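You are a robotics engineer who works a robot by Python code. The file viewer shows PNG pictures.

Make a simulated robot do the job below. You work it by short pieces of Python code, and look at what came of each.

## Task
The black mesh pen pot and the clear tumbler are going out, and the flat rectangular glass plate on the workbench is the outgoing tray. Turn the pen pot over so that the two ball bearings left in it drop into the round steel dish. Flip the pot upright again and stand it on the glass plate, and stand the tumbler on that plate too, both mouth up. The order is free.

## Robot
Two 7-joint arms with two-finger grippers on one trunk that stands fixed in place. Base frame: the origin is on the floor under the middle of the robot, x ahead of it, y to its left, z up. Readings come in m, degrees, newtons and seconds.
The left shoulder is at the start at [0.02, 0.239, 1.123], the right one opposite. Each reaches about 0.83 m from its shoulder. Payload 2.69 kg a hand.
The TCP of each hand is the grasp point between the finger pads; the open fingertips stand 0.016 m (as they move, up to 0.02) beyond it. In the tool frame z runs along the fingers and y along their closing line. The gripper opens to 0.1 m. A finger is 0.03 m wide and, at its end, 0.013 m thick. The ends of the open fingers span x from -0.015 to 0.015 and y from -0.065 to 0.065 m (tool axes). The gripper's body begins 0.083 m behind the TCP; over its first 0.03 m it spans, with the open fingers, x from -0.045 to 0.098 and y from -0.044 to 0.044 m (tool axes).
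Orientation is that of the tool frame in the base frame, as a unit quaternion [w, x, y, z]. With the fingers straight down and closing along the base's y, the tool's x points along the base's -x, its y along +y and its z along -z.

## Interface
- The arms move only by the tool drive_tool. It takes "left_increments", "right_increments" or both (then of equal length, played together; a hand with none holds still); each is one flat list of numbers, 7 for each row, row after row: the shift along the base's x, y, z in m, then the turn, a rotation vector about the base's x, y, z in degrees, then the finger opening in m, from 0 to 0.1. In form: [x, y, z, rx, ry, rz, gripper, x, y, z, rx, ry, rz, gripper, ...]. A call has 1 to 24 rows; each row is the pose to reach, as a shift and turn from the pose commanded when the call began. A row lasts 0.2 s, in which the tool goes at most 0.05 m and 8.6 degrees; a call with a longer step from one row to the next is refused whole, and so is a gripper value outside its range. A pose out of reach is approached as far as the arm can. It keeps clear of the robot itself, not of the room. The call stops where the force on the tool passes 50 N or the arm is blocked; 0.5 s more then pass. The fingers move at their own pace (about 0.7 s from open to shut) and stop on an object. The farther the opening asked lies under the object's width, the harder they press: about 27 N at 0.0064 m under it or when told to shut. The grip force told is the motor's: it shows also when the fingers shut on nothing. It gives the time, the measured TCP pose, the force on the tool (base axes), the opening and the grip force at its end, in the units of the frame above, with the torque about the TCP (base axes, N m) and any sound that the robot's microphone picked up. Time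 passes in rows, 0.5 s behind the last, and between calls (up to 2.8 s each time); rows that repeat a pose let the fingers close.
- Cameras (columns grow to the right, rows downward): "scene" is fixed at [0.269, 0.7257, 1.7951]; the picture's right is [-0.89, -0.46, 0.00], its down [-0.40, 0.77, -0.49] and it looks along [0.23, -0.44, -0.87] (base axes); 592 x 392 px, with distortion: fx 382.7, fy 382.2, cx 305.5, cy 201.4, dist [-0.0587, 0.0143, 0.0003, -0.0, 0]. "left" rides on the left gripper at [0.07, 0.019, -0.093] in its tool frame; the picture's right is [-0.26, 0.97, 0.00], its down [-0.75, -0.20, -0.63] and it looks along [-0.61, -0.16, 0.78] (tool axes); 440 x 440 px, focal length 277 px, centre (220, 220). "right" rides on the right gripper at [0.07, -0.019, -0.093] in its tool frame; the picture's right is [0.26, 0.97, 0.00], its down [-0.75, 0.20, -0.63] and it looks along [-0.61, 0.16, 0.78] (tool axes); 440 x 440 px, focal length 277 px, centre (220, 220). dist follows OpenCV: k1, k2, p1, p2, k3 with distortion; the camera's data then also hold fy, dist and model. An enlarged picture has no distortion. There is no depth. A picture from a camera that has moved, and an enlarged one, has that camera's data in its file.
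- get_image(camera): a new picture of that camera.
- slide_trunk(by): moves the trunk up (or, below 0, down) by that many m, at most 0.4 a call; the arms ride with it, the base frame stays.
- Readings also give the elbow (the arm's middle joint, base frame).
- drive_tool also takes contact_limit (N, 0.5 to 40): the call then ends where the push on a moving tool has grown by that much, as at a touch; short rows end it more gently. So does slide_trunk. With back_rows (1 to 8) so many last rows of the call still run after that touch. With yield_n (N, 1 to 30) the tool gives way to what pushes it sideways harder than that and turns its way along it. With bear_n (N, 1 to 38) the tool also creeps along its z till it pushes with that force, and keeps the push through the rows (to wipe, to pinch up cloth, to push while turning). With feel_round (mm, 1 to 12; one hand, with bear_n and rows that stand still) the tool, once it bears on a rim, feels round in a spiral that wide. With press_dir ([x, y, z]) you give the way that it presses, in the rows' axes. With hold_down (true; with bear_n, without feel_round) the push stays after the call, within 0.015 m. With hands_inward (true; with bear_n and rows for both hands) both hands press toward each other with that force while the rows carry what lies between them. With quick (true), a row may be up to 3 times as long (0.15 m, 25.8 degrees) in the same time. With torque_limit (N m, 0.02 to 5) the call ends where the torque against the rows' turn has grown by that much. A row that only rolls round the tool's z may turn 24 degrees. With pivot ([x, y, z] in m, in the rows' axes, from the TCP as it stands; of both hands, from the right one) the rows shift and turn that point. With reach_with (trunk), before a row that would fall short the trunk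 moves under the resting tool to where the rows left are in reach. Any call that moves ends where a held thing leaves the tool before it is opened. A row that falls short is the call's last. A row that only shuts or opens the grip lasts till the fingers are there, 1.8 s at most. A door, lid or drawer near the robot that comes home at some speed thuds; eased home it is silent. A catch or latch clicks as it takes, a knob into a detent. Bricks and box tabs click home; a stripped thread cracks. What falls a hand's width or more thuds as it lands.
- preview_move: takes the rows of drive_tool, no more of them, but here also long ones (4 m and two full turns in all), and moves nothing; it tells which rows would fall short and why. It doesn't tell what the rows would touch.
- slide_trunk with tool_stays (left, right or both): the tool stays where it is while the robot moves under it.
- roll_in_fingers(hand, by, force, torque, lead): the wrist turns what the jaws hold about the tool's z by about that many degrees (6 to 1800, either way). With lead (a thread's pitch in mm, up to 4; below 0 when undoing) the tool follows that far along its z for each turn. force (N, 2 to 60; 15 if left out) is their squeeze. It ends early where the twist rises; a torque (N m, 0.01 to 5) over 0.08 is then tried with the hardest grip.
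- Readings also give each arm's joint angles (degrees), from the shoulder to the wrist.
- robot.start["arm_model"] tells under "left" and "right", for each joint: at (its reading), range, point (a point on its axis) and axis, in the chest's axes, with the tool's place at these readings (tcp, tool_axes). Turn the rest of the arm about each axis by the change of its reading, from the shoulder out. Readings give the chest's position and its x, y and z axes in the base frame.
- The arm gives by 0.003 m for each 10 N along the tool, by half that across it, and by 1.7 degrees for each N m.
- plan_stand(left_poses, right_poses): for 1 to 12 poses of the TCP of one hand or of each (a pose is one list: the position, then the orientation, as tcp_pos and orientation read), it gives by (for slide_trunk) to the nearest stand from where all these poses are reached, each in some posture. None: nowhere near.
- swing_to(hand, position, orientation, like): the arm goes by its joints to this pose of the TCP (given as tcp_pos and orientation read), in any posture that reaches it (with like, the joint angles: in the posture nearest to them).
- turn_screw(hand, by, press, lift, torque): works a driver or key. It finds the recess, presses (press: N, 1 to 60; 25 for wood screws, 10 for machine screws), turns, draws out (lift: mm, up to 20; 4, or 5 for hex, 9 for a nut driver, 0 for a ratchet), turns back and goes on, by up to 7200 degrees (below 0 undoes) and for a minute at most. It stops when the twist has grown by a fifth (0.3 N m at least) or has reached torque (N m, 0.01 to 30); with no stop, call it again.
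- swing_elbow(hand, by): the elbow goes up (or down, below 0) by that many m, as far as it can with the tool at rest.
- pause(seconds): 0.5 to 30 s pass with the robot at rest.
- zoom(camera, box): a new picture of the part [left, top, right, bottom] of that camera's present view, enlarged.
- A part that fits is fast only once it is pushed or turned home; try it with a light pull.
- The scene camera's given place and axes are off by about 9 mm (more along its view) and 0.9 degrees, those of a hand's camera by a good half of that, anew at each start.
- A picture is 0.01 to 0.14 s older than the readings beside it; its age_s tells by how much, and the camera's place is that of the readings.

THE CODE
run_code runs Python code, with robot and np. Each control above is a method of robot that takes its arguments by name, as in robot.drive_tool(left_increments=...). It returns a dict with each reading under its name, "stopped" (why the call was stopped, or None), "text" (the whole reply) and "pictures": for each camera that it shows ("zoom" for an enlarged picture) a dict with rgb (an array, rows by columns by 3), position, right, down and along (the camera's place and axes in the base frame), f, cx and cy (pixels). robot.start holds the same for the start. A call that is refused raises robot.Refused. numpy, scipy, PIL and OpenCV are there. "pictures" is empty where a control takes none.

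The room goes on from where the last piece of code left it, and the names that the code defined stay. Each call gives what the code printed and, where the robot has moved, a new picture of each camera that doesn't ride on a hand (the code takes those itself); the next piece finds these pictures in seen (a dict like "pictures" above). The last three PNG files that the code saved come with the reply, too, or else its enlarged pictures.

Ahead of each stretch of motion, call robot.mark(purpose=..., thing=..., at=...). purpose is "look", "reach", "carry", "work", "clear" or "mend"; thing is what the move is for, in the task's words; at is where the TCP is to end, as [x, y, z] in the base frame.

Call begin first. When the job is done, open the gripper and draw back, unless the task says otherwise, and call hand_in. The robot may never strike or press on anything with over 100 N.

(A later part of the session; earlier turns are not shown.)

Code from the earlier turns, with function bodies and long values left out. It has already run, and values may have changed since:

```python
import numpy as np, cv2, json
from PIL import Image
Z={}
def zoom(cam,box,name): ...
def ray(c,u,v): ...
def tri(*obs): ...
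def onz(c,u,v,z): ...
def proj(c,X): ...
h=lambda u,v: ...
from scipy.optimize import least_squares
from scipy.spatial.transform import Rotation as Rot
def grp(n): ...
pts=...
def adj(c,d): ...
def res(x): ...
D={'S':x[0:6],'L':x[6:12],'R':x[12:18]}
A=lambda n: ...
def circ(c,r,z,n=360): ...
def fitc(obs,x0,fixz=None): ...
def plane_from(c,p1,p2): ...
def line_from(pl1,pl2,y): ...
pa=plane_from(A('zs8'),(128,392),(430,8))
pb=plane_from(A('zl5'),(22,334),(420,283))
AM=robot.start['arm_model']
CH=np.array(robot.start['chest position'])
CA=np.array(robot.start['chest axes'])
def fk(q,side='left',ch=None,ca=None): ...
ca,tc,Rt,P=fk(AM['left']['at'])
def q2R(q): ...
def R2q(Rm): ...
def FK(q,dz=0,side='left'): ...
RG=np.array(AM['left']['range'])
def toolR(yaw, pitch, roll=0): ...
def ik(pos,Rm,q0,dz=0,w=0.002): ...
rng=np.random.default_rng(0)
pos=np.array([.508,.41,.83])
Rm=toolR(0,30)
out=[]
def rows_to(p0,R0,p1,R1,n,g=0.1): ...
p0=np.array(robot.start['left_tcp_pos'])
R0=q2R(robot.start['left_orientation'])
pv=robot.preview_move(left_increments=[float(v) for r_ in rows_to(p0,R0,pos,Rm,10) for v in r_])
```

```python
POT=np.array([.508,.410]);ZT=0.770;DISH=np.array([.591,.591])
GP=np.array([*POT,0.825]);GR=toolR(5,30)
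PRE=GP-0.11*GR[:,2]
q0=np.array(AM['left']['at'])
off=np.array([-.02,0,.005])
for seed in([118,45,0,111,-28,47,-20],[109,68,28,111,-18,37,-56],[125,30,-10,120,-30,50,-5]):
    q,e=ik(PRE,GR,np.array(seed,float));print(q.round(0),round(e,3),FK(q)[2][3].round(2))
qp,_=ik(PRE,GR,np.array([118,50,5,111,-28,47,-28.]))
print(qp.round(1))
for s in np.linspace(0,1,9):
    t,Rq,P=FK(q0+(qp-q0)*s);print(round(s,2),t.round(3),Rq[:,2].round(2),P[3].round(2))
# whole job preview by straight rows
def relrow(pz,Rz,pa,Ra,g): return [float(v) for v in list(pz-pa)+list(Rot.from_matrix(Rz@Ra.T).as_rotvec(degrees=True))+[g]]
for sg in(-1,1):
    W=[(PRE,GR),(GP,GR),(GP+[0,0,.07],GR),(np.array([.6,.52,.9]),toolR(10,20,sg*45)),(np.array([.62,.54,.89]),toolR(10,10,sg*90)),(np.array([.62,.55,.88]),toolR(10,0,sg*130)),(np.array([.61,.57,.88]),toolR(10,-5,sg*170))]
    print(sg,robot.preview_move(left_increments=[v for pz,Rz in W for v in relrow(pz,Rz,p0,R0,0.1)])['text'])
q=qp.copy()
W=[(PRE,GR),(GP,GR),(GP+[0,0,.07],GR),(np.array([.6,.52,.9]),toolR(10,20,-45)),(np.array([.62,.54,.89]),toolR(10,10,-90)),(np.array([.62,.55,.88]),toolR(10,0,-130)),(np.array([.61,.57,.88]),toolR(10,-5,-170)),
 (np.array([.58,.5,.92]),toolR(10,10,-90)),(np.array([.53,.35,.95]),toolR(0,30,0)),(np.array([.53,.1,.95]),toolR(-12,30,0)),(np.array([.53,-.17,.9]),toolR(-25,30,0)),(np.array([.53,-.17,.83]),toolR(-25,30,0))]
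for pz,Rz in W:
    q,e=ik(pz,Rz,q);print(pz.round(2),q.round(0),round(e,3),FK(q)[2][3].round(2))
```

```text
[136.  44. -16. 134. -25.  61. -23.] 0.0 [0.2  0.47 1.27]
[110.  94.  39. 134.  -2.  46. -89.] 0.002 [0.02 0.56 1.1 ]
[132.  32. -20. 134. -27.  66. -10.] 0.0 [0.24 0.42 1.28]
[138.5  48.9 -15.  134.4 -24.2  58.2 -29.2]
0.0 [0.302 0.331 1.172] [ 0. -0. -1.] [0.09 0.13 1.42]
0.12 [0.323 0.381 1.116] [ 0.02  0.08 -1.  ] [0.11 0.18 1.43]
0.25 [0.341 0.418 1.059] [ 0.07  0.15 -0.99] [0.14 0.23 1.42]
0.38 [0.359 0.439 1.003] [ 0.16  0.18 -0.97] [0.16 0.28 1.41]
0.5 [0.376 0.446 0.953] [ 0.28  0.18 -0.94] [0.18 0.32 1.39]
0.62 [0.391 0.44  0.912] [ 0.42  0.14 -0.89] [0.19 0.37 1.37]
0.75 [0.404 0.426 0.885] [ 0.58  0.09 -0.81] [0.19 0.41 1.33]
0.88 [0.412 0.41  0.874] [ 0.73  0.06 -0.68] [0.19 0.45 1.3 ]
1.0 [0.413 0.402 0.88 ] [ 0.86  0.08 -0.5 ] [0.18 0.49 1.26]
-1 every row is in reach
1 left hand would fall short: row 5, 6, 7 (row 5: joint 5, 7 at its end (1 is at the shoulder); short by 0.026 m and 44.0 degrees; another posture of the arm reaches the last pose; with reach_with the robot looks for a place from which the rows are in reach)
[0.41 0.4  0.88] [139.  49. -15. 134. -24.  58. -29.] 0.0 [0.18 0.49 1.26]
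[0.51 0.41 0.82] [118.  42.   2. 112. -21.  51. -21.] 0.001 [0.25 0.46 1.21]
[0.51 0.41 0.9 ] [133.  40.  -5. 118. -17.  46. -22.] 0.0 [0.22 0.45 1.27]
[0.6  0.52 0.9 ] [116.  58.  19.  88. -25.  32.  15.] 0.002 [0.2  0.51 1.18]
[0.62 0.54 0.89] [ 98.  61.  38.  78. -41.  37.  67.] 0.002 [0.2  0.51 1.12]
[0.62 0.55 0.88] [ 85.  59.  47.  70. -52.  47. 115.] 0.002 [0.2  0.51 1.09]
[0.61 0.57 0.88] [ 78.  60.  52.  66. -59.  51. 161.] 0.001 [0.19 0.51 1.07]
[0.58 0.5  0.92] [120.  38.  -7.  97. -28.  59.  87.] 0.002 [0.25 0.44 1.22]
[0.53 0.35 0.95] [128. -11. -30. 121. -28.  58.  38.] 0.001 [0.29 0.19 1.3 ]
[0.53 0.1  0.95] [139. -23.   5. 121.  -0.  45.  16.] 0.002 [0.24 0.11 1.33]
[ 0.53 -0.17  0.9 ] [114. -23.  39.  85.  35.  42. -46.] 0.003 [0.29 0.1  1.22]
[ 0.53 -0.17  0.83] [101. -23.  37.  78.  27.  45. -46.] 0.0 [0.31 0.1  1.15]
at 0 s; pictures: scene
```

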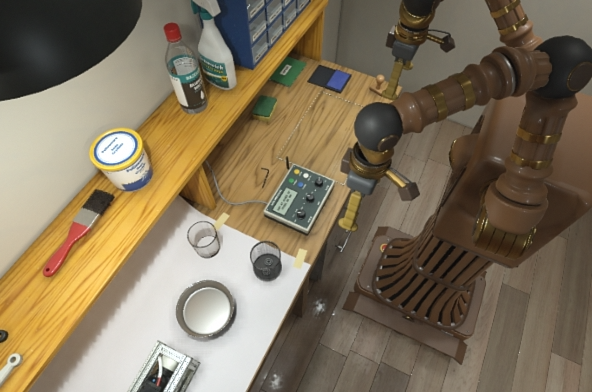

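```python
PRE=GP-0.12*GR[:,2]
qp,_=ik(PRE,GR,np.array([125,58,5,130,-22,50,-40.]));print(qp.round(0))
robot.mark(purpose='reach',thing='black mesh pen pot',at=[float(v) for v in GP])
st=robot.swing_to(hand='left',position=[float(v) for v in PRE],orientation=R2q(GR),like=[float(v) for v in qp])
print(st['text'])
def shot(cam,name,scale=2):
    c=robot.get_image(camera=cam)['pictures'][cam];Z[name]=c
    im=Image.fromarray(c['rgb']);im.resize((im.width*scale,im.height*scale),Image.LANCZOS).save(name+'.png');return c
def overlay(c,name,curves,scale=2):
    im=cv2.resize(c['rgb'],None,fx=scale,fy=scale,interpolation=cv2.INTER_CUBIC).copy()
    for X in curves:
        for u,v in proj(c,X): cv2.circle(im,(int(round(u*scale)),int(round(v*scale))),1,(255,0,0),-1)
    Image.fromarray(im).save(name+'.png')
c=shot('left','l1')
overlay(c,'l1',[circ(POT,.0415,.866,60),circ(POT,.0415,.771,60),circ(DISH,.0745,.81,60),circ([.692,.435],.04,.862,40)])
print(FK(np.array(st['left_joint angles']))[0])
```

```text
[144.  56. -16. 136. -23.  56. -38.]
time: 4.2
left_tcp_pos: [0.4056, 0.4001, 0.8848]
left_orientation: [0.5, -0.039, 0.865, 0.022]
left_force: [0.4, 0.0, 0.8]
left_wrist_torque: [0.03, -0.01, -0.01]
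left_width: 0.1001
left_finger_force: 0.0
left_joint angles: [147.0, 56.8, -20.5, 138.7, -25.5, 57.5, -37.5]
left_elbow: [0.1373, 0.5149, 1.2505]
right_tcp_pos: [0.365, -0.0193, 1.1754]
right_orientation: [-0.001, 0.001, 1.0, -0.002]
right_force: [1.2, 0.0, -0.2]
right_wrist_torque: [-0.02, -0.03, -0.02]
right_width: 0.0998
right_finger_force: 0.1
right_joint angles: [133.3, 16.0, 84.9, 92.9, 130.9, 95.2, -103.1]
right_elbow: [0.252, -0.3014, 1.3417]
trunk travel left (down, up): [-0.35, 0.34]
chest position: [0.0195, 0.0003, 1.1243]
chest axes: [[0.9999, -0.0002, -0.0171], [0.0002, 1.0, -0.0001], [0.0171, 0.0001, 0.9999]]
[0.39006532 0.40119974 0.8896929 ]
at 4 s; pictures: scene, l1.png
```

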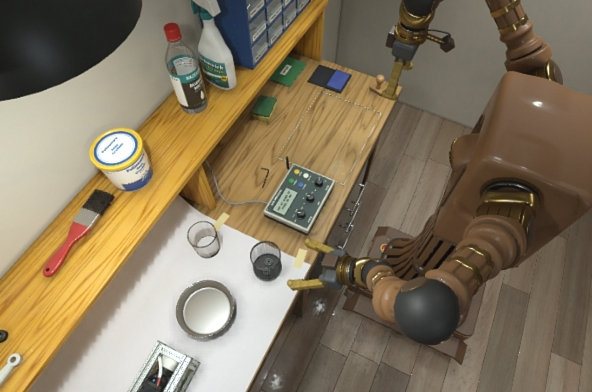

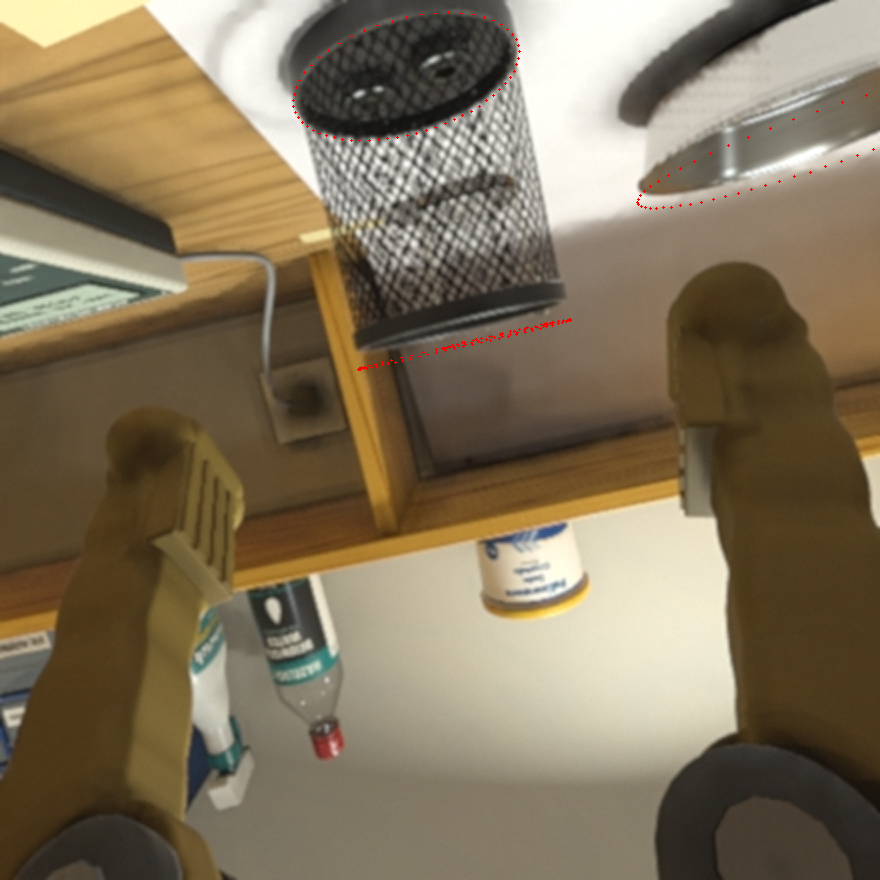

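```python
zoom('left',[0,0,200,200],'zl6')
zoom('left',[125,0,305,180],'zl7')
zoom('scene',[240,215,400,321],'zs10')
```

```text
zl6 (440, 440, 3) {'position': array([0.2885, 0.41  , 0.8698]), 'right': array([0.0442, 0.9739, 0.2224]), 'down': array([-0.1524, -0.2135,  0.965 ]), 'along': array([ 0.9873, -0.0765,  0.139 ]), 'f': 610.2, 'cx': 484.0, 'cy': 484.0, 'age_s': 0.049}
zl7 (440, 440, 3) {'position': array([0.2885, 0.41  , 0.8698]), 'right': array([0.0442, 0.9739, 0.2224]), 'down': array([-0.1524, -0.2135,  0.965 ]), 'along': array([ 0.9873, -0.0765,  0.139 ]), 'f': 678.0, 'cx': 232.2, 'cy': 537.8, 'age_s': 0.049}
zs10 (393, 592, 3) {'position': array([0.269 , 0.7257, 1.7951]), 'right': array([-0.8869, -0.4619,  0.    ]), 'down': array([-0.4022,  0.7723, -0.4916]), 'along': array([ 0.2271, -0.436 , -0.8708]), 'f': 1401.3, 'cx': 242.1, 'cy': -49.9, 'age_s': 0.097}
at 4 s; pictures: zl6.png, zl7.png, zs10.png
```

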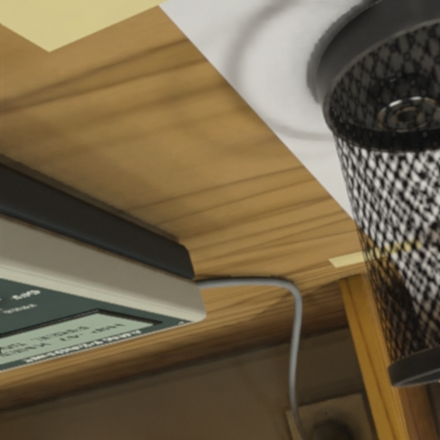

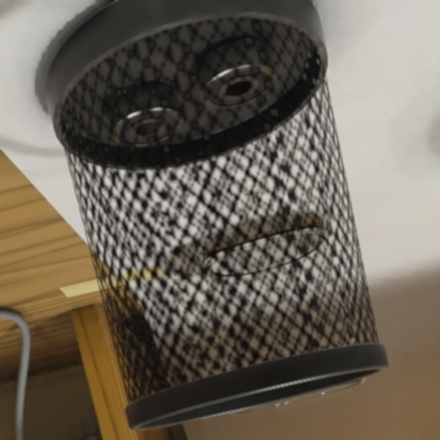

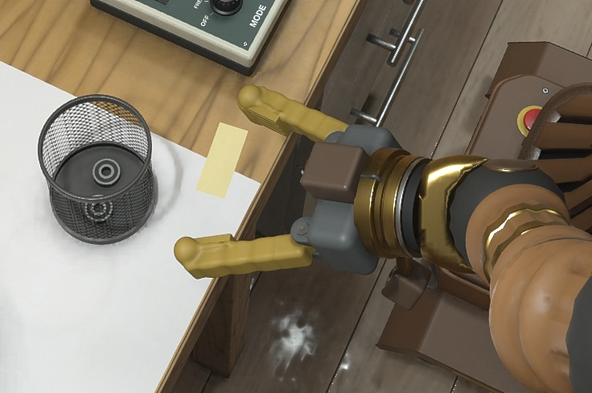

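```python
TR={}  # tool rotation at the time of each left picture
for n in('L','zl1','zl2','zl3','zl4','zl5'): TR[n]=R0
for n in('l1','zl6','zl7'): TR[n]=q2R(st['left_orientation'])
def AJ(n,D):
    g='L' if n in TR else grp(n);d=D[g]
    if g=='L': d=np.r_[TR[n]@d[:3],TR[n]@d[3:]]
    return adj(Z[n],d)
pts['t1'][1].append(('zl6',50,51))
pts['b1'][1].append(('zl7',146,127));pts['b2'][1].append(('zl7',238,87))
pts['u2'][1].append(('zl6',328,260));pts['u1'][1].append(('zl6',333,268))
pts['f1']=('f1',[('zs10',186,250)]);pts['f2']=('f2',[('zs10',250,97)])
names=list(pts)
Rl=q2R(st['left_orientation']);tl=np.array(st['left_tcp_pos'])
F={'f1':tl+Rl@[0,.057,.005],'f2':tl+Rl@[0,-.057,.005]}
X0=np.array([F[k] if k in F else tri(*[(AJ(n,{'S':D['S'],'L':np.zeros(6),'R':D['R']}),u,v) for n,u,v in pts[k][1]])[0] for k in names])
def res(x):
    D={'S':x[0:6],'L':x[6:12],'R':x[12:18]};zt,zp=x[18:20];X=x[20:].reshape(-1,3);out=[]
    for g,s in(('S',1),('L',.55),('R',.55)):
        out+=list(D[g][:3]/(0.007*s))+list(D[g][3:]/np.radians(0.7*s))
    for k,Xk in zip(names,X):
        for n,u,v in pts[k][1]:
            c=AJ(n,D);e=(proj(c,Xk)[0]-[u,v])/max(1.0,c['f']/1000)/(2 if n in('zl6','zl7') else 1)
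            out+=list(e)
        if pts[k][0]=='t': out.append((Xk[2]-zt)/0.0005)
        if pts[k][0]=='p': out.append((Xk[2]-zp)/0.0005)
        if k in F: out+=list((Xk-F[k])/0.003)
    out.append((zp-zt-0.005)/0.003)
    return np.array(out)
sol=least_squares(res,np.r_[D['S'],np.zeros(6),D['R'],.77,.775,X0.ravel()],loss='soft_l1')
x=sol.x;D={'S':x[0:6],'L':x[6:12],'R':x[12:18]}
for g in D: print(g,D[g][:3].round(4),np.degrees(D[g][3:]).round(2))
print(x[18:20],np.abs(sol.fun).max(),np.sqrt((sol.fun**2).mean()))
for k,Xk in zip(names,x[20:].reshape(-1,3)): print(k,Xk.round(4),F.get(k,''))
A=lambda n:AJ(n,D)
print('pot rim outer',fitc([(A('zs2'),[(165,165),(267,69),(368,160),(262,262),(195,98),(340,98),(337,232),(192,232)]),(A('zl2'),[(231,355),(335,250),(435,325),(330,430),(265,408),(408,392),(268,278)])],[.5,.41,.04,.86]))
print('pot base',fitc([(A('zs2'),[(186,255),(280,336),(379,245),(215,311),(350,308)]),(A('zl2'),[(198,255),(295,162),(230,190),(355,182)]),(A('zr2'),[(158,380),(290,271),(205,303),(350,292)])],[.5,.41,.04,.77]))
print('tumb rim',fitc([(A('zs3'),[(188,190),(290,97),(367,165),(268,258),(225,120),(345,120),(335,232),(210,238)]),(A('zl1'),[(187,374),(245,330),(296,362),(240,407),(205,342),(280,393)])],[.68,.41,.04,.86]))
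print('tumb base',fitc([(A('zs3'),[(310,321),(388,250),(365,298),(272,311)]),(A('zl1'),[(170,300),(215,260),(185,272),(245,270)])],[.68,.41,.04,.77]))
print('dish rim',fitc([(A('zs7'),[(143,210),(305,48),(423,170),(268,327),(185,103),(390,85),(385,275),(175,290)]),(A('zl4'),[(290,116),(360,127),(410,160),(434,225),(405,310),(350,380),(215,127)]),(A('zr4'),[(312,300),(335,352),(400,377),(345,225),(420,165)])],[.6,.58,.08,.81]))
def onx(c,u,v,xx):
    o,d=ray(c,u,v);return (o+d*(xx-o[0])/d[0]).round(4)
print('rim ends',onx(A('zl7'),128,428,.507),onx(A('zl7'),388,364,.507),'wall',onx(A('zl7'),97,285,.507),onx(A('zl7'),354,220,.507))
print('dish rim end',onx(A('l1'),319,94,.595))
```

```text
S [-0.008   0.0033  0.0032] [-1.74  0.7  -1.42]
L [-0.0012  0.0017  0.0026] [-0.07  0.4   0.2 ]
R [-0.0016 -0.0005 -0.0065] [-0.48  0.26 -0.27]
[0.75943917 0.76321304] 2.4810286554552015 0.5255879412566238
pc [0.402  0.3489 0.7592] 
t1 [0.4547 0.3164 0.7594] 
t2 [0.4309 0.313  0.7595] 
t3 [0.4226 0.3724 0.7595] 
t4 [0.4455 0.3762 0.7596] 
ye [0.5724 0.1006 0.8027] 
wh [0.5404 0.1005 0.8028] 
gr [0.5722 0.1388 0.8025] 
bl [0.5401 0.139  0.8027] 
c1 [0.4258 0.0535 0.7632] 
c2 [0.6713 0.0542 0.7632] 
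c3 [ 0.6715 -0.3015  0.7632] 
hk1 [0.6549 0.1817 0.7611] 
hk2 [0.6959 0.1168 0.7616] 
ant [0.6104 0.0929 0.8442] 
b1 [0.5128 0.3975 0.7699] 
b2 [0.5038 0.4267 0.7701] 
u1 [0.7177 0.3131 0.7594] 
u2 [0.6942 0.3157 0.7595] 
es [ 0.2108 -0.088   0.1844] 
f1 [0.41   0.4589 0.8823] [0.40481681 0.45725669 0.8822507 ]
f2 [0.4204 0.3393 0.8841] [0.41501404 0.34371373 0.88235783]
pot rim outer (array([0.508 , 0.4128, 0.0417, 0.8562]), np.float64(2.16))
pot base (array([0.5081, 0.4107, 0.0422, 0.7617]), np.float64(1.05))
tumb rim (array([0.694 , 0.4359, 0.0405, 0.8517]), np.float64(2.25))
tumb base (array([0.6945, 0.435 , 0.0343, 0.7607]), np.float64(0.93))
dish rim (array([0.5923, 0.5945, 0.0753, 0.7992]), np.float64(1.33))
rim ends [0.507  0.3706 0.8568] [0.507  0.4539 0.8562] wall [0.507  0.372  0.8125] [0.507  0.4522 0.8127]
dish rim end [0.595  0.5163 0.8053]
at 4 s; pictures: none, as the robot has not moved
```

```python
ZT=0.760;POT=np.array([.508,.412]);DISH=np.array([.592,.594])
cmd={'p':PRE.copy(),'R':GR.copy(),'g':0.1}
def mkrows(W):
    return [v for pz,Rz,g in W for v in relrow(pz,Rz,cmd['p'],cmd['R'],g)]
def steps(W):
    pp,Rp=cmd['p'],cmd['R'];o=[]
    for pz,Rz,g in W:
        o.append((round(float(np.linalg.norm(pz-pp)),3),round(float(np.degrees(Rot.from_matrix(Rz@Rp.T).magnitude())),1)));pp,Rp=pz,Rz
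    return o
def brief(s):
    print('stopped',s['stopped']);print('\n'.join(l_ for l_ in s['text'].split('\n') if not l_.startswith(('right','chest','trunk'))))
def go(W,**kw):
    global st
    st=robot.drive_tool(left_increments=mkrows(W),**kw)
    if st['stopped'] is None: cmd.update(p=W[-1][0].copy(),R=W[-1][1].copy(),g=W[-1][2])
    else: cmd.update(p=np.array(st['left_tcp_pos']),R=q2R(st['left_orientation']))
    brief(st);return st
sm=lambda s:s*s*(3-2*s)
GP=np.array([*POT,0.815])
W=[(PRE+(GP-PRE)*sm(k/8),GR,0.1) for k in range(1,9)]+[(GP,GR,0.1),(GP,GR,0.074)]
robot.mark(purpose='reach',thing='black mesh pen pot',at=[float(v) for v in GP])
go(W)
shot('left','l2');zoom('scene',[215,215,375,321],'zs11')
```

```text
stopped None
time: 6.7
left_tcp_pos: [0.507, 0.4123, 0.8143]
left_orientation: [0.5, -0.038, 0.865, 0.02]
left_force: [0.0, -0.1, -0.3]
left_mean force: [0.04, -0.03, -0.07]
left_wrist_torque: [0.02, -0.07, -0.02]
left_width: 0.0841
left_finger_force: 24.7
left_joint angles: [116.5, 52.4, 7.5, 113.4, -22.2, 50.4, -31.8]
left_elbow: [0.2131, 0.4922, 1.1906]
left joints allow a turn about the tool's z of: [230.0, -250.0]
zs11 (393, 592, 3) {'position': array([0.269 , 0.7257, 1.7951]), 'right': array([-0.8869, -0.4619,  0.    ]), 'down': array([-0.4022,  0.7723, -0.4916]), 'along': array([ 0.2271, -0.436 , -0.8708]), 'f': 1401.3, 'cx': 334.7, 'cy': -49.9, 'age_s': 0.082}
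at 7 s; pictures: scene, l2.png, zs11.png
```

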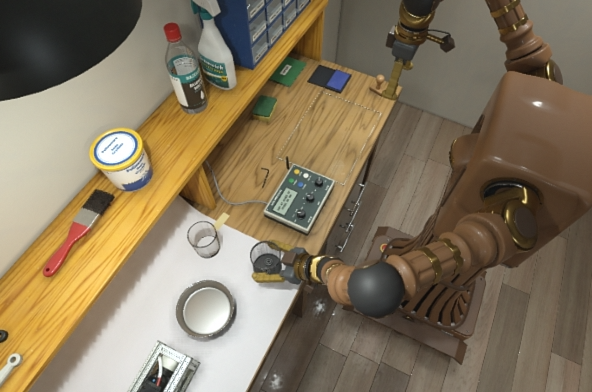

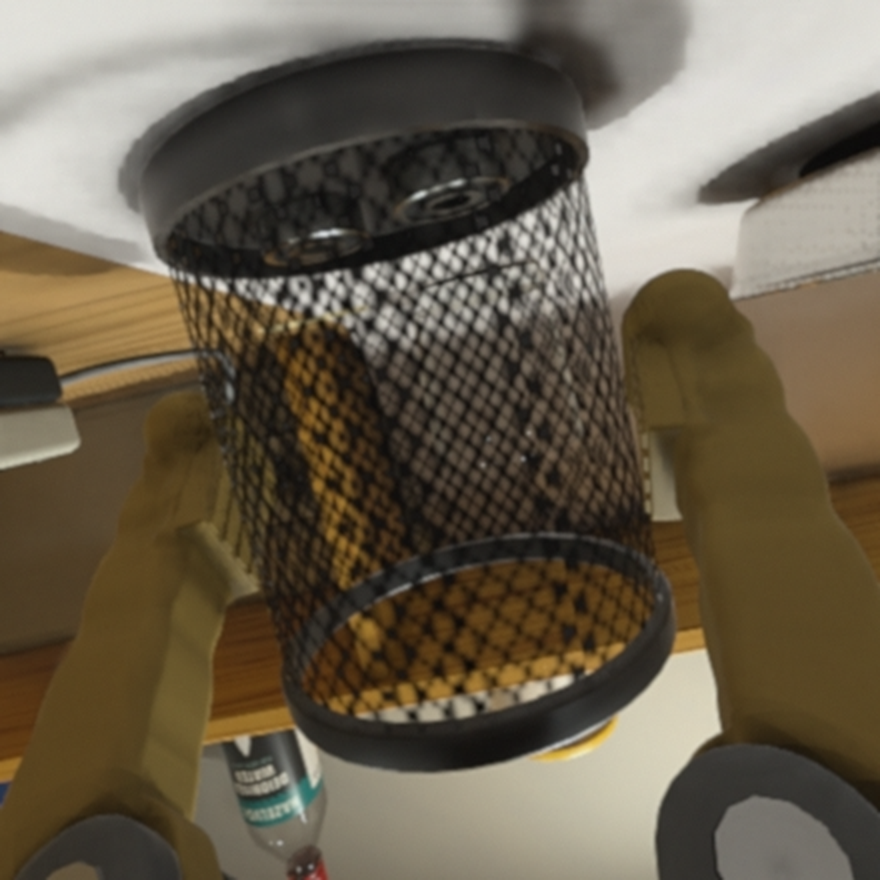

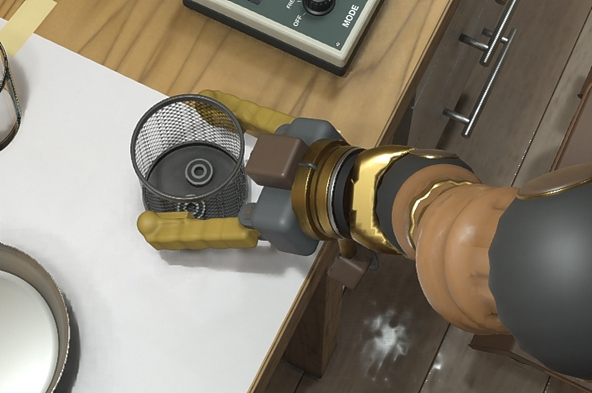

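```python
from scipy.interpolate import PchipInterpolator as PC
TUM=np.array([.694,.4355])
ut=GR.T@[0,0,1.]
def box(xr,yr,zr,n=6):
    g=np.meshgrid(*[np.linspace(a,b,n) for a,b in(xr,yr,zr)]);return np.stack([a.ravel() for a in g],1)
potc=np.vstack([circ([0,0],.043,z,36) for z in np.linspace(-.055,.042,9)])@GR
def handc(w):
    o={'fing':np.vstack([box((-.016,.016),(s*w/2,s*(w/2+.019)),(-.083,.02)) for s in(-1,1)]),
       'body':box((-.048,.048),(-.048,.048),(-.2,-.083),8),'cam':box((.04,.098),(-.012,.048),(-.13,-.075)),
       'wrist':box((-.06,.06),(-.06,.06),(-.27,-.16))}
    return o
def dcyl(X,c,r,z0,z1):
    a=np.hypot(X[:,0]-c[0],X[:,1]-c[1])-r;b=np.maximum(X[:,2]-z1,z0-X[:,2])
    return (np.hypot(np.maximum(a,0),np.maximum(b,0))+np.minimum(np.maximum(a,b),0)).min()
def dbox(X,lo,hi):
    q=np.maximum(np.array(lo)-X,X-np.array(hi));return (np.linalg.norm(np.maximum(q,0),axis=1)+np.minimum(q.max(1),0)).min()
def ddish(X):
    a=np.hypot(X[:,0]-DISH[0],X[:,1]-DISH[1])-.075;return np.hypot(a,np.maximum(X[:,2]-.803,0)).min()
OB={'table':lambda X:dbox(X,[.4,-.6,.7],[1,1.2,.76]),'dish':ddish,'tumb':lambda X:dcyl(X,TUM,.041,.76,.853),
    'rig':lambda X:dbox(X,[.52,.705,.76],[.66,1,.84]),'pend':lambda X:dbox(X,[.447,.072,.76],[.6,.278,.822]),'ant':lambda X:dcyl(X,[.61,.093],.008,.76,.847),
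    'shelf':lambda X:dbox(X,[.73,-.6,1.0],[1,1.2,1.2]),'post':lambda X:dbox(X,[.75,.30,.76],[1,.335,1.01])}
def clear(pz,Rz,parts,obs=None):
    o=[]
    for k,X in parts.items():
        Y=X@Rz.T+pz
        for n,f in (obs or OB).items(): o.append((round(float(f(Y)),3),k,n))
    return sorted(o)[:3]
def lip(pz,Rz):
    u=Rz@ut;th=np.degrees(np.arccos(u[2]));d=-(np.array([0,0,1.])-u[2]*u);d/=max(np.linalg.norm(d),1e-9)
    return th,pz+.0415*u+.042*d,np.degrees(np.arctan2(u[1],u[0]))
parts=handc(.084);parts['pot']=potc
# keyframes: roll, x,y,z,yaw,pitch
KF=np.array([[60,.612,.528,.893,16,19],[90,.630,.556,.882,20,12],[115,.627,.567,.876,20,5],[140,.616,.580,.872,20,-1],[172,.600,.592,.870,20,-6]])
fK=PC(KF[:,0],KF[:,1:])
def pour(ph):
    k=fK(ph);return k[:3],toolR(k[3],k[4],-ph)
K1=np.array([[0,*GP,5,30,0],[.25,.510,.416,.850,5,30,3],[.55,.548,.465,.890,9,26,25],[1,*KF[0,1:],60]])
f1=PC(K1[:,0],K1[:,1:])
ease=lambda s:0.45*s+0.55*sm(s)
W1=[(f1(ease(k/12))[:3],toolR(*f1(ease(k/12))[3:5],-f1(ease(k/12))[5]),0.074) for k in range(1,13)]
W2=[(*pour(60+112*ease(k/20)),0.074) for k in range(1,21)]
for (pz,Rz,g),s_ in zip(W1+W2,steps(W1+W2)):
    th,lp,hd=lip(pz,Rz);print(pz.round(3),s_,'tilt',round(th),'hd',round(hd),'lip',(lp-[*DISH,ZT]).round(3),clear(pz,Rz,parts))
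print(robot.preview_move(left_increments=mkrows((W1+W2)[1::2]))['text'])
```

```text
[0.508 0.412 0.822] (0.007, 0.1) tilt 0 hd 95 lip [-0.088 -0.14   0.103] [(0.007, 'pot', 'table'), (0.015, 'cam', 'table'), (0.038, 'fing', 'table')]
[0.508 0.413 0.831] (0.01, 0.6) tilt 1 hd 95 lip [-0.087 -0.139  0.112] [(0.016, 'pot', 'table'), (0.024, 'cam', 'table'), (0.047, 'fing', 'table')]
[0.509 0.415 0.843] (0.012, 1.3) tilt 2 hd 96 lip [-0.087 -0.136  0.123] [(0.027, 'pot', 'table'), (0.035, 'cam', 'table'), (0.057, 'fing', 'table')]
[0.512 0.419 0.856] (0.014, 2.5) tilt 4 hd 98 lip [-0.087 -0.131  0.135] [(0.039, 'pot', 'table'), (0.046, 'cam', 'table'), (0.069, 'fing', 'dish')]
[0.524 0.435 0.874] (0.026, 7.8) tilt 10 hd 107 lip [-0.083 -0.113  0.147] [(0.052, 'pot', 'table'), (0.057, 'cam', 'table'), (0.062, 'fing', 'dish')]
[0.541 0.456 0.888] (0.031, 10.6) tilt 19 hd 113 lip [-0.072 -0.089  0.153] [(0.049, 'pot', 'dish'), (0.052, 'fing', 'dish'), (0.062, 'pot', 'table')]
[0.555 0.473 0.891] (0.023, 9.3) tilt 26 hd 117 lip [-0.062 -0.071  0.149] [(0.037, 'pot', 'dish'), (0.042, 'fing', 'dish'), (0.046, 'pot', 'tumb')]
[0.569 0.488 0.892] (0.02, 8.7) tilt 33 hd 120 lip [-0.052 -0.056  0.143] [(0.029, 'pot', 'dish'), (0.033, 'pot', 'tumb'), (0.035, 'fing', 'dish')]
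[0.583 0.502 0.892] (0.019, 8.1) tilt 40 hd 123 lip [-0.042 -0.043  0.137] [(0.025, 'pot', 'dish'), (0.028, 'pot', 'tumb'), (0.034, 'fing', 'dish')]
[0.595 0.513 0.893] (0.016, 7.2) tilt 46 hd 126 lip [-0.032 -0.033  0.131] [(0.024, 'pot', 'dish'), (0.031, 'pot', 'tumb'), (0.035, 'fing', 'dish')]
[0.605 0.522 0.893] (0.013, 5.9) tilt 51 hd 128 lip [-0.024 -0.026  0.126] [(0.025, 'pot', 'dish'), (0.035, 'fing', 'dish'), (0.036, 'pot', 'tumb')]
[0.612 0.528 0.893] (0.01, 4.3) tilt 55 hd 130 lip [-0.017 -0.021  0.122] [(0.027, 'pot', 'dish'), (0.034, 'fing', 'dish'), (0.042, 'pot', 'tumb')]
[0.615 0.532 0.892] (0.005, 3.3) tilt 58 hd 131 lip [-0.015 -0.019  0.118] [(0.027, 'pot', 'dish'), (0.032, 'fing', 'dish'), (0.044, 'pot', 'tumb')]
[0.618 0.536 0.89 ] (0.006, 4.2) tilt 62 hd 133 lip [-0.012 -0.017  0.113] [(0.028, 'pot', 'dish'), (0.03, 'fing', 'dish'), (0.042, 'pot', 'tumb')]
[0.622 0.541 0.888] (0.006, 4.9) tilt 66 hd 134 lip [-0.008 -0.014  0.107] [(0.026, 'fing', 'dish'), (0.03, 'pot', 'dish'), (0.039, 'pot', 'tumb')]
[0.626 0.546 0.886] (0.006, 5.6) tilt 71 hd 136 lip [-0.004 -0.012  0.1  ] [(0.022, 'fing', 'dish'), (0.031, 'pot', 'dish'), (0.037, 'pot', 'tumb')]
[0.628 0.551 0.884] (0.006, 6.1) tilt 76 hd 138 lip [-0.001 -0.01   0.093] [(0.019, 'fing', 'dish'), (0.033, 'pot', 'dish'), (0.035, 'pot', 'tumb')]
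[0.63  0.555 0.882] (0.005, 6.5) tilt 82 hd 139 lip [ 0.003 -0.008  0.086] [(0.016, 'fing', 'dish'), (0.033, 'pot', 'dish'), (0.034, 'pot', 'tumb')]
[0.63  0.559 0.881] (0.004, 6.8) tilt 89 hd 140 lip [ 0.005 -0.008  0.079] [(0.016, 'fing', 'dish'), (0.035, 'pot', 'dish'), (0.035, 'pot', 'tumb')]
[0.629 0.562 0.879] (0.003, 7.1) tilt 96 hd 142 lip [ 0.008 -0.009  0.073] [(0.016, 'fing', 'dish'), (0.033, 'body', 'dish'), (0.035, 'pot', 'dish')]
[0.628 0.564 0.877] (0.003, 7.3) tilt 103 hd 143 lip [ 0.011 -0.011  0.067] [(0.015, 'fing', 'dish'), (0.025, 'body', 'dish'), (0.036, 'pot', 'dish')]
[0.627 0.567 0.876] (0.004, 7.4) tilt 110 hd 144 lip [ 0.015 -0.012  0.062] [(0.015, 'fing', 'dish'), (0.018, 'body', 'dish'), (0.036, 'pot', 'dish')]
[0.624 0.571 0.874] (0.005, 7.4) tilt 117 hd 146 lip [ 0.017 -0.012  0.058] [(0.013, 'body', 'dish'), (0.014, 'fing', 'dish'), (0.037, 'pot', 'dish')]
[0.621 0.575 0.873] (0.005, 7.2) tilt 123 hd 148 lip [ 0.019 -0.013  0.055] [(0.009, 'body', 'dish'), (0.015, 'fing', 'dish'), (0.032, 'wrist', 'table')]
[0.617 0.579 0.872] (0.005, 7.0) tilt 130 hd 150 lip [ 0.021 -0.013  0.053] [(0.006, 'body', 'dish'), (0.016, 'fing', 'dish'), (0.026, 'wrist', 'table')]
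[0.614 0.582 0.872] (0.004, 6.7) tilt 135 hd 153 lip [ 0.023 -0.013  0.053] [(0.004, 'body', 'dish'), (0.018, 'fing', 'dish'), (0.021, 'wrist', 'table')]
[0.611 0.584 0.871] (0.004, 6.3) tilt 141 hd 157 lip [ 0.025 -0.012  0.052] [(0.002, 'body', 'dish'), (0.018, 'wrist', 'table'), (0.021, 'fing', 'dish')]
[0.609 0.586 0.871] (0.004, 5.8) tilt 145 hd 161 lip [ 0.027 -0.011  0.053] [(0.0, 'body', 'dish'), (0.017, 'wrist', 'table'), (0.024, 'fing', 'dish')]
[0.606 0.588 0.87 ] (0.003, 5.2) tilt 149 hd 167 lip [ 0.028 -0.009  0.053] [(0.003, 'body', 'dish'), (0.016, 'wrist', 'table'), (0.028, 'fing', 'dish')]
[0.604 0.59  0.87 ] (0.003, 4.6) tilt 152 hd 172 lip [ 0.029 -0.006  0.054] [(0.005, 'body', 'dish'), (0.017, 'wrist', 'table'), (0.031, 'fing', 'dish')]
[0.602 0.591 0.87 ] (0.002, 3.8) tilt 154 hd 178 lip [ 0.029 -0.003  0.054] [(0.006, 'body', 'dish'), (0.017, 'wrist', 'table'), (0.034, 'body', 'table')]
[0.6   0.592 0.87 ] (0.002, 3.0) tilt 155 hd -176 lip [ 0.028 -0.001  0.055] [(0.007, 'body', 'dish'), (0.018, 'wrist', 'table'), (0.035, 'body', 'table')]
every row is in reach
at 7 s; pictures: scene
```

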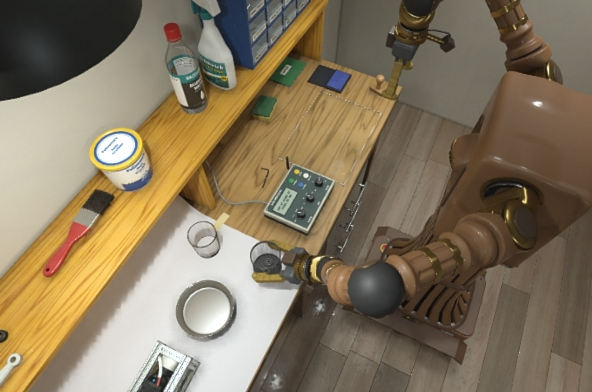

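```python
KF=np.array([[60,.612,.528,.893,16,20],[90,.630,.556,.882,20,14],[115,.627,.567,.878,20,8],[140,.615,.580,.877,20,3],[172,.598,.592,.877,20,-4]])
fK=PC(KF[:,0],KF[:,1:])
K1=np.array([[0,*GP,5,30,0],[.22,.510,.416,.852,5.5,29.5,3],[.58,.552,.470,.890,10,25.5,27],[1,*KF[0,1:],60]])
f1=PC(K1[:,0],K1[:,1:])
W1=[(f1(ease(k/14))[:3],toolR(*f1(ease(k/14))[3:5],-f1(ease(k/14))[5]),0.074) for k in range(1,15)]
W2=[(*pour(60+112*ease(k/20)),0.074) for k in range(1,21)]
print(steps(W1));print([clear(pz,Rz,parts)[0] for pz,Rz,g in W1+W2])
assert max(s_[1] for s_ in steps(W1))<8.5
robot.mark(purpose='carry',thing='black mesh pen pot',at=[float(v) for v in W1[-1][0]])
go(W1)
c=shot('left','l3');TR['l3']=q2R(st['left_orientation'])
tl=np.array(st['left_tcp_pos']);Rl=TR['l3']
pc=[(circ([0,0],.042,z,50)@GR)@Rl.T+tl for z in(-.055,.0415)]
overlay(A('l3'),'l3',pc+[circ(DISH,.075,.80,80)])
zoom('scene',[160,215,320,350],'zs12');overlay(A('zs12'),'zs12',pc+[circ(DISH,.075,.80,80)])
```

```text
[(0.008, 0.1), (0.01, 0.6), (0.011, 1.2), (0.011, 1.8), (0.015, 4.3), (0.022, 6.9), (0.023, 8.2), (0.02, 7.7), (0.017, 7.2), (0.016, 7.0), (0.015, 6.6), (0.013, 5.9), (0.011, 4.9), (0.008, 3.7)]
[(0.008, 'pot', 'table'), (0.017, 'pot', 'table'), (0.027, 'pot', 'table'), (0.037, 'pot', 'table'), (0.046, 'pot', 'table'), (0.055, 'pot', 'table'), (0.048, 'pot', 'dish'), (0.038, 'pot', 'dish'), (0.031, 'pot', 'dish'), (0.026, 'pot', 'dish'), (0.024, 'pot', 'dish'), (0.024, 'pot', 'dish'), (0.025, 'pot', 'dish'), (0.026, 'pot', 'dish'), (0.026, 'pot', 'dish'), (0.027, 'pot', 'dish'), (0.026, 'fing', 'dish'), (0.022, 'fing', 'dish'), (0.019, 'fing', 'dish'), (0.016, 'fing', 'dish'), (0.016, 'fing', 'dish'), (0.016, 'fing', 'dish'), (0.017, 'fing', 'dish'), (0.017, 'fing', 'dish'), (0.017, 'fing',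 'dish'), (0.014, 'body', 'dish'), (0.012, 'body', 'dish'), (0.01, 'body', 'dish'), (0.01, 'body', 'dish'), (0.011, 'body', 'dish'), (0.013, 'body', 'dish'), (0.015, 'body', 'dish'), (0.016, 'body', 'dish'), (0.017, 'body', 'dish')]
stopped stopped in row 12 (left hand): the held thing left the tool; the commanded pose is now the measured one
time: 9.4
left_tcp_pos: [0.5706, 0.4873, 0.8917]
left_orientation: [0.531, -0.347, 0.764, -0.12]
left_force: [0.4, -0.7, -0.2]
left_wrist_torque: [-0.02, -0.01, 0.01]
left_width: 0.074
left_finger_force: 0.1
left_joint angles: [123.0, 64.3, 18.6, 103.0, -12.0, 37.4, -12.0]
left_elbow: [0.1577, 0.5249, 1.1797]
left joints allow a turn about the tool's z of: [360.0, -230.0]
stopped in row 12 (left hand): the held thing left the tool; the commanded pose is now the measured one
zs12 (393, 592, 3) {'position': array([0.269 , 0.7257, 1.7951]), 'right': array([-0.8869, -0.4619,  0.    ]), 'down': array([-0.4022,  0.7723, -0.4916]), 'along': array([ 0.2271, -0.436 , -0.8708]), 'f': 1091.3, 'cx': 486.0, 'cy': -38.9, 'age_s': 0.093}
at 9 s; pictures: scene, l3.png, zs12.png
```

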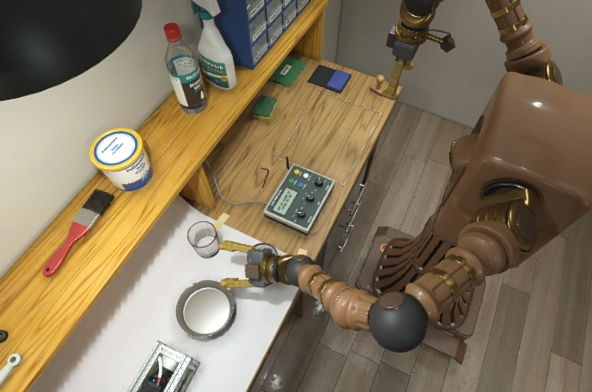

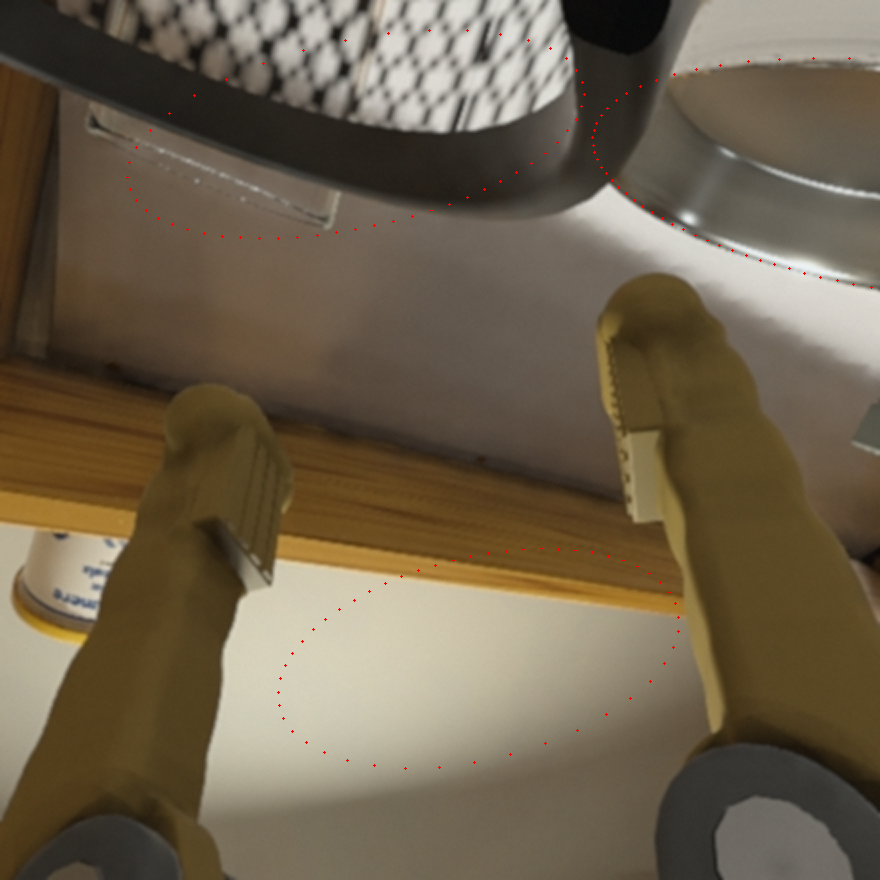

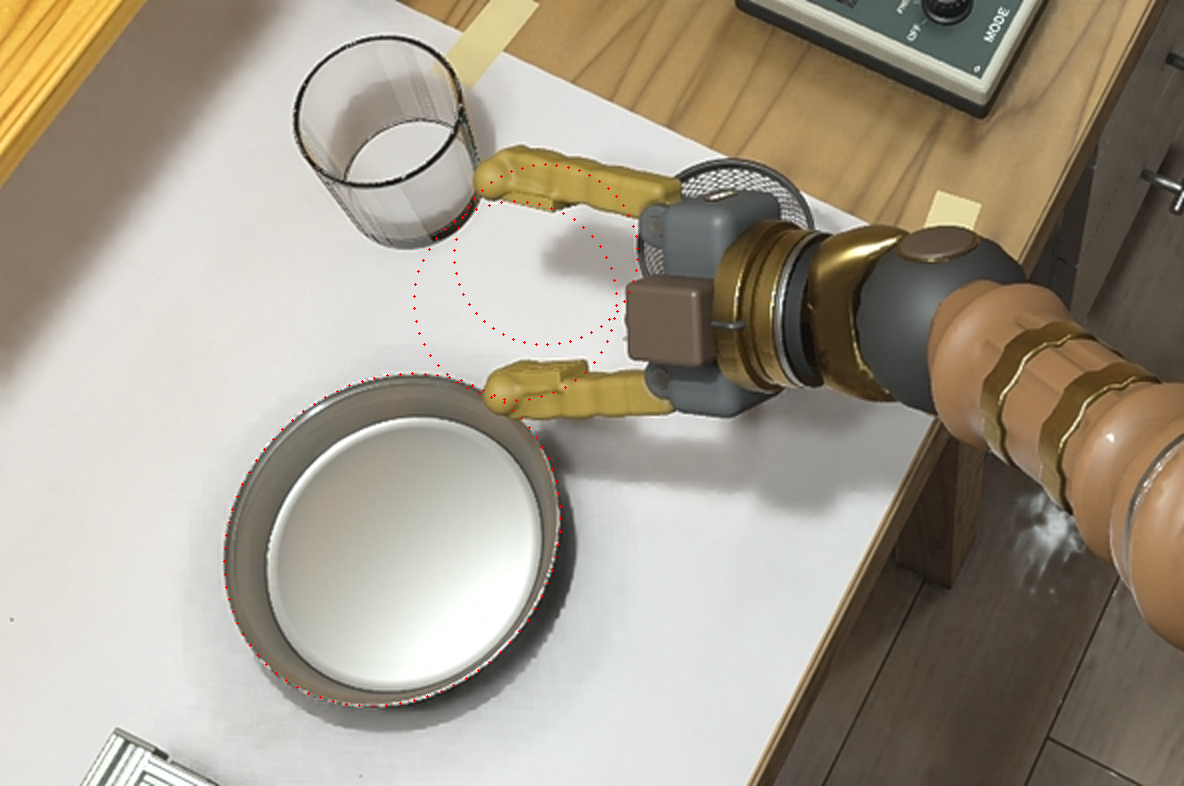

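```python
print(st['text'])
TR['l2']=q2R([0.5,-0.038,0.865,0.02]);t2=np.array([0.507,0.4123,0.8143])
padpts=np.array([[x_,s*.042,z_] for s in(-1,1) for x_ in(-.01,.01) for z_ in np.linspace(-.02,.016,19)])@TR['l2'].T+t2
overlay(A('l2'),'l2o',[circ(POT,.042,.761,80),circ(POT,.042,.856,80),circ(POT,.040,.815,80),padpts])
zoom('scene',[225,225,305,290],'zs13');overlay(A('zs13'),'zs13',[circ(POT,.042,.761,60),circ(POT,.042,.856,60)])
c=shot('right','r2');overlay(A('zr1')|{k:c[k] for k in('rgb','f','cx','cy')},'r2',[circ(POT,.042,.761,40),circ(POT,.042,.856,40)])
z=zoom('right',[340,130,440,260],'zr5');overlay(A('zr5'),'r2',[circ(POT,.042,.761,60),circ(POT,.042,.856,60)])
import os;os.remove('zr5.png')
```

```text
time: 9.4
left_tcp_pos: [0.5706, 0.4873, 0.8917]
left_orientation: [0.531, -0.347, 0.764, -0.12]
left_force: [0.4, -0.7, -0.2]
left_wrist_torque: [-0.02, -0.01, 0.01]
left_width: 0.074
left_finger_force: 0.1
left_joint angles: [123.0, 64.3, 18.6, 103.0, -12.0, 37.4, -12.0]
left_elbow: [0.1577, 0.5249, 1.1797]
right_tcp_pos: [0.364, -0.0196, 1.1752]
right_orientation: [0.0, 0.0, 1.0, -0.002]
right_force: [-0.8, -0.3, -0.6]
right_wrist_torque: [-0.01, -0.03, -0.01]
right_width: 0.0998
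right_finger_force: 0.1
right_joint angles: [133.4, 16.2, 84.9, 92.9, 131.0, 95.3, -103.2]
right_elbow: [0.2526, -0.2992, 1.3374]
left joints allow a turn about the tool's z of: [360.0, -230.0]
trunk travel left (down, up): [-0.349, 0.341]
chest position: [0.0194, -0.0004, 1.1225]
chest axes: [[0.9999, 0.0, -0.0169], [0.0, 1.0, 0.0003], [0.0169, -0.0003, 0.9999]]
stopped in row 12 (left hand): the held thing left the tool; the commanded pose is now the measured one
zs13 (393, 592, 3) {'position': array([0.269 , 0.7257, 1.7951]), 'right': array([-0.8869, -0.4619,  0.    ]), 'down': array([-0.4022,  0.7723, -0.4916]), 'along': array([ 0.2271, -0.436 , -0.8708]), 'f': 2290.1, 'cx': 539.7, 'cy': -141.6, 'age_s': 0.093}
zr5 (440, 440, 3) {'position': array([ 0.2944, -0.0386,  1.2665]), 'right': array([-0.2556,  0.9668, -0.0029]), 'down': array([0.7519, 0.2006, 0.628 ]), 'along': array([ 0.6077,  0.1584, -0.7782]), 'f': 938.7, 'cx': -304.6, 'cy': 304.6, 'age_s': 0.052}
at 9 s; pictures: l2o.png, zs13.png, r2.png
```

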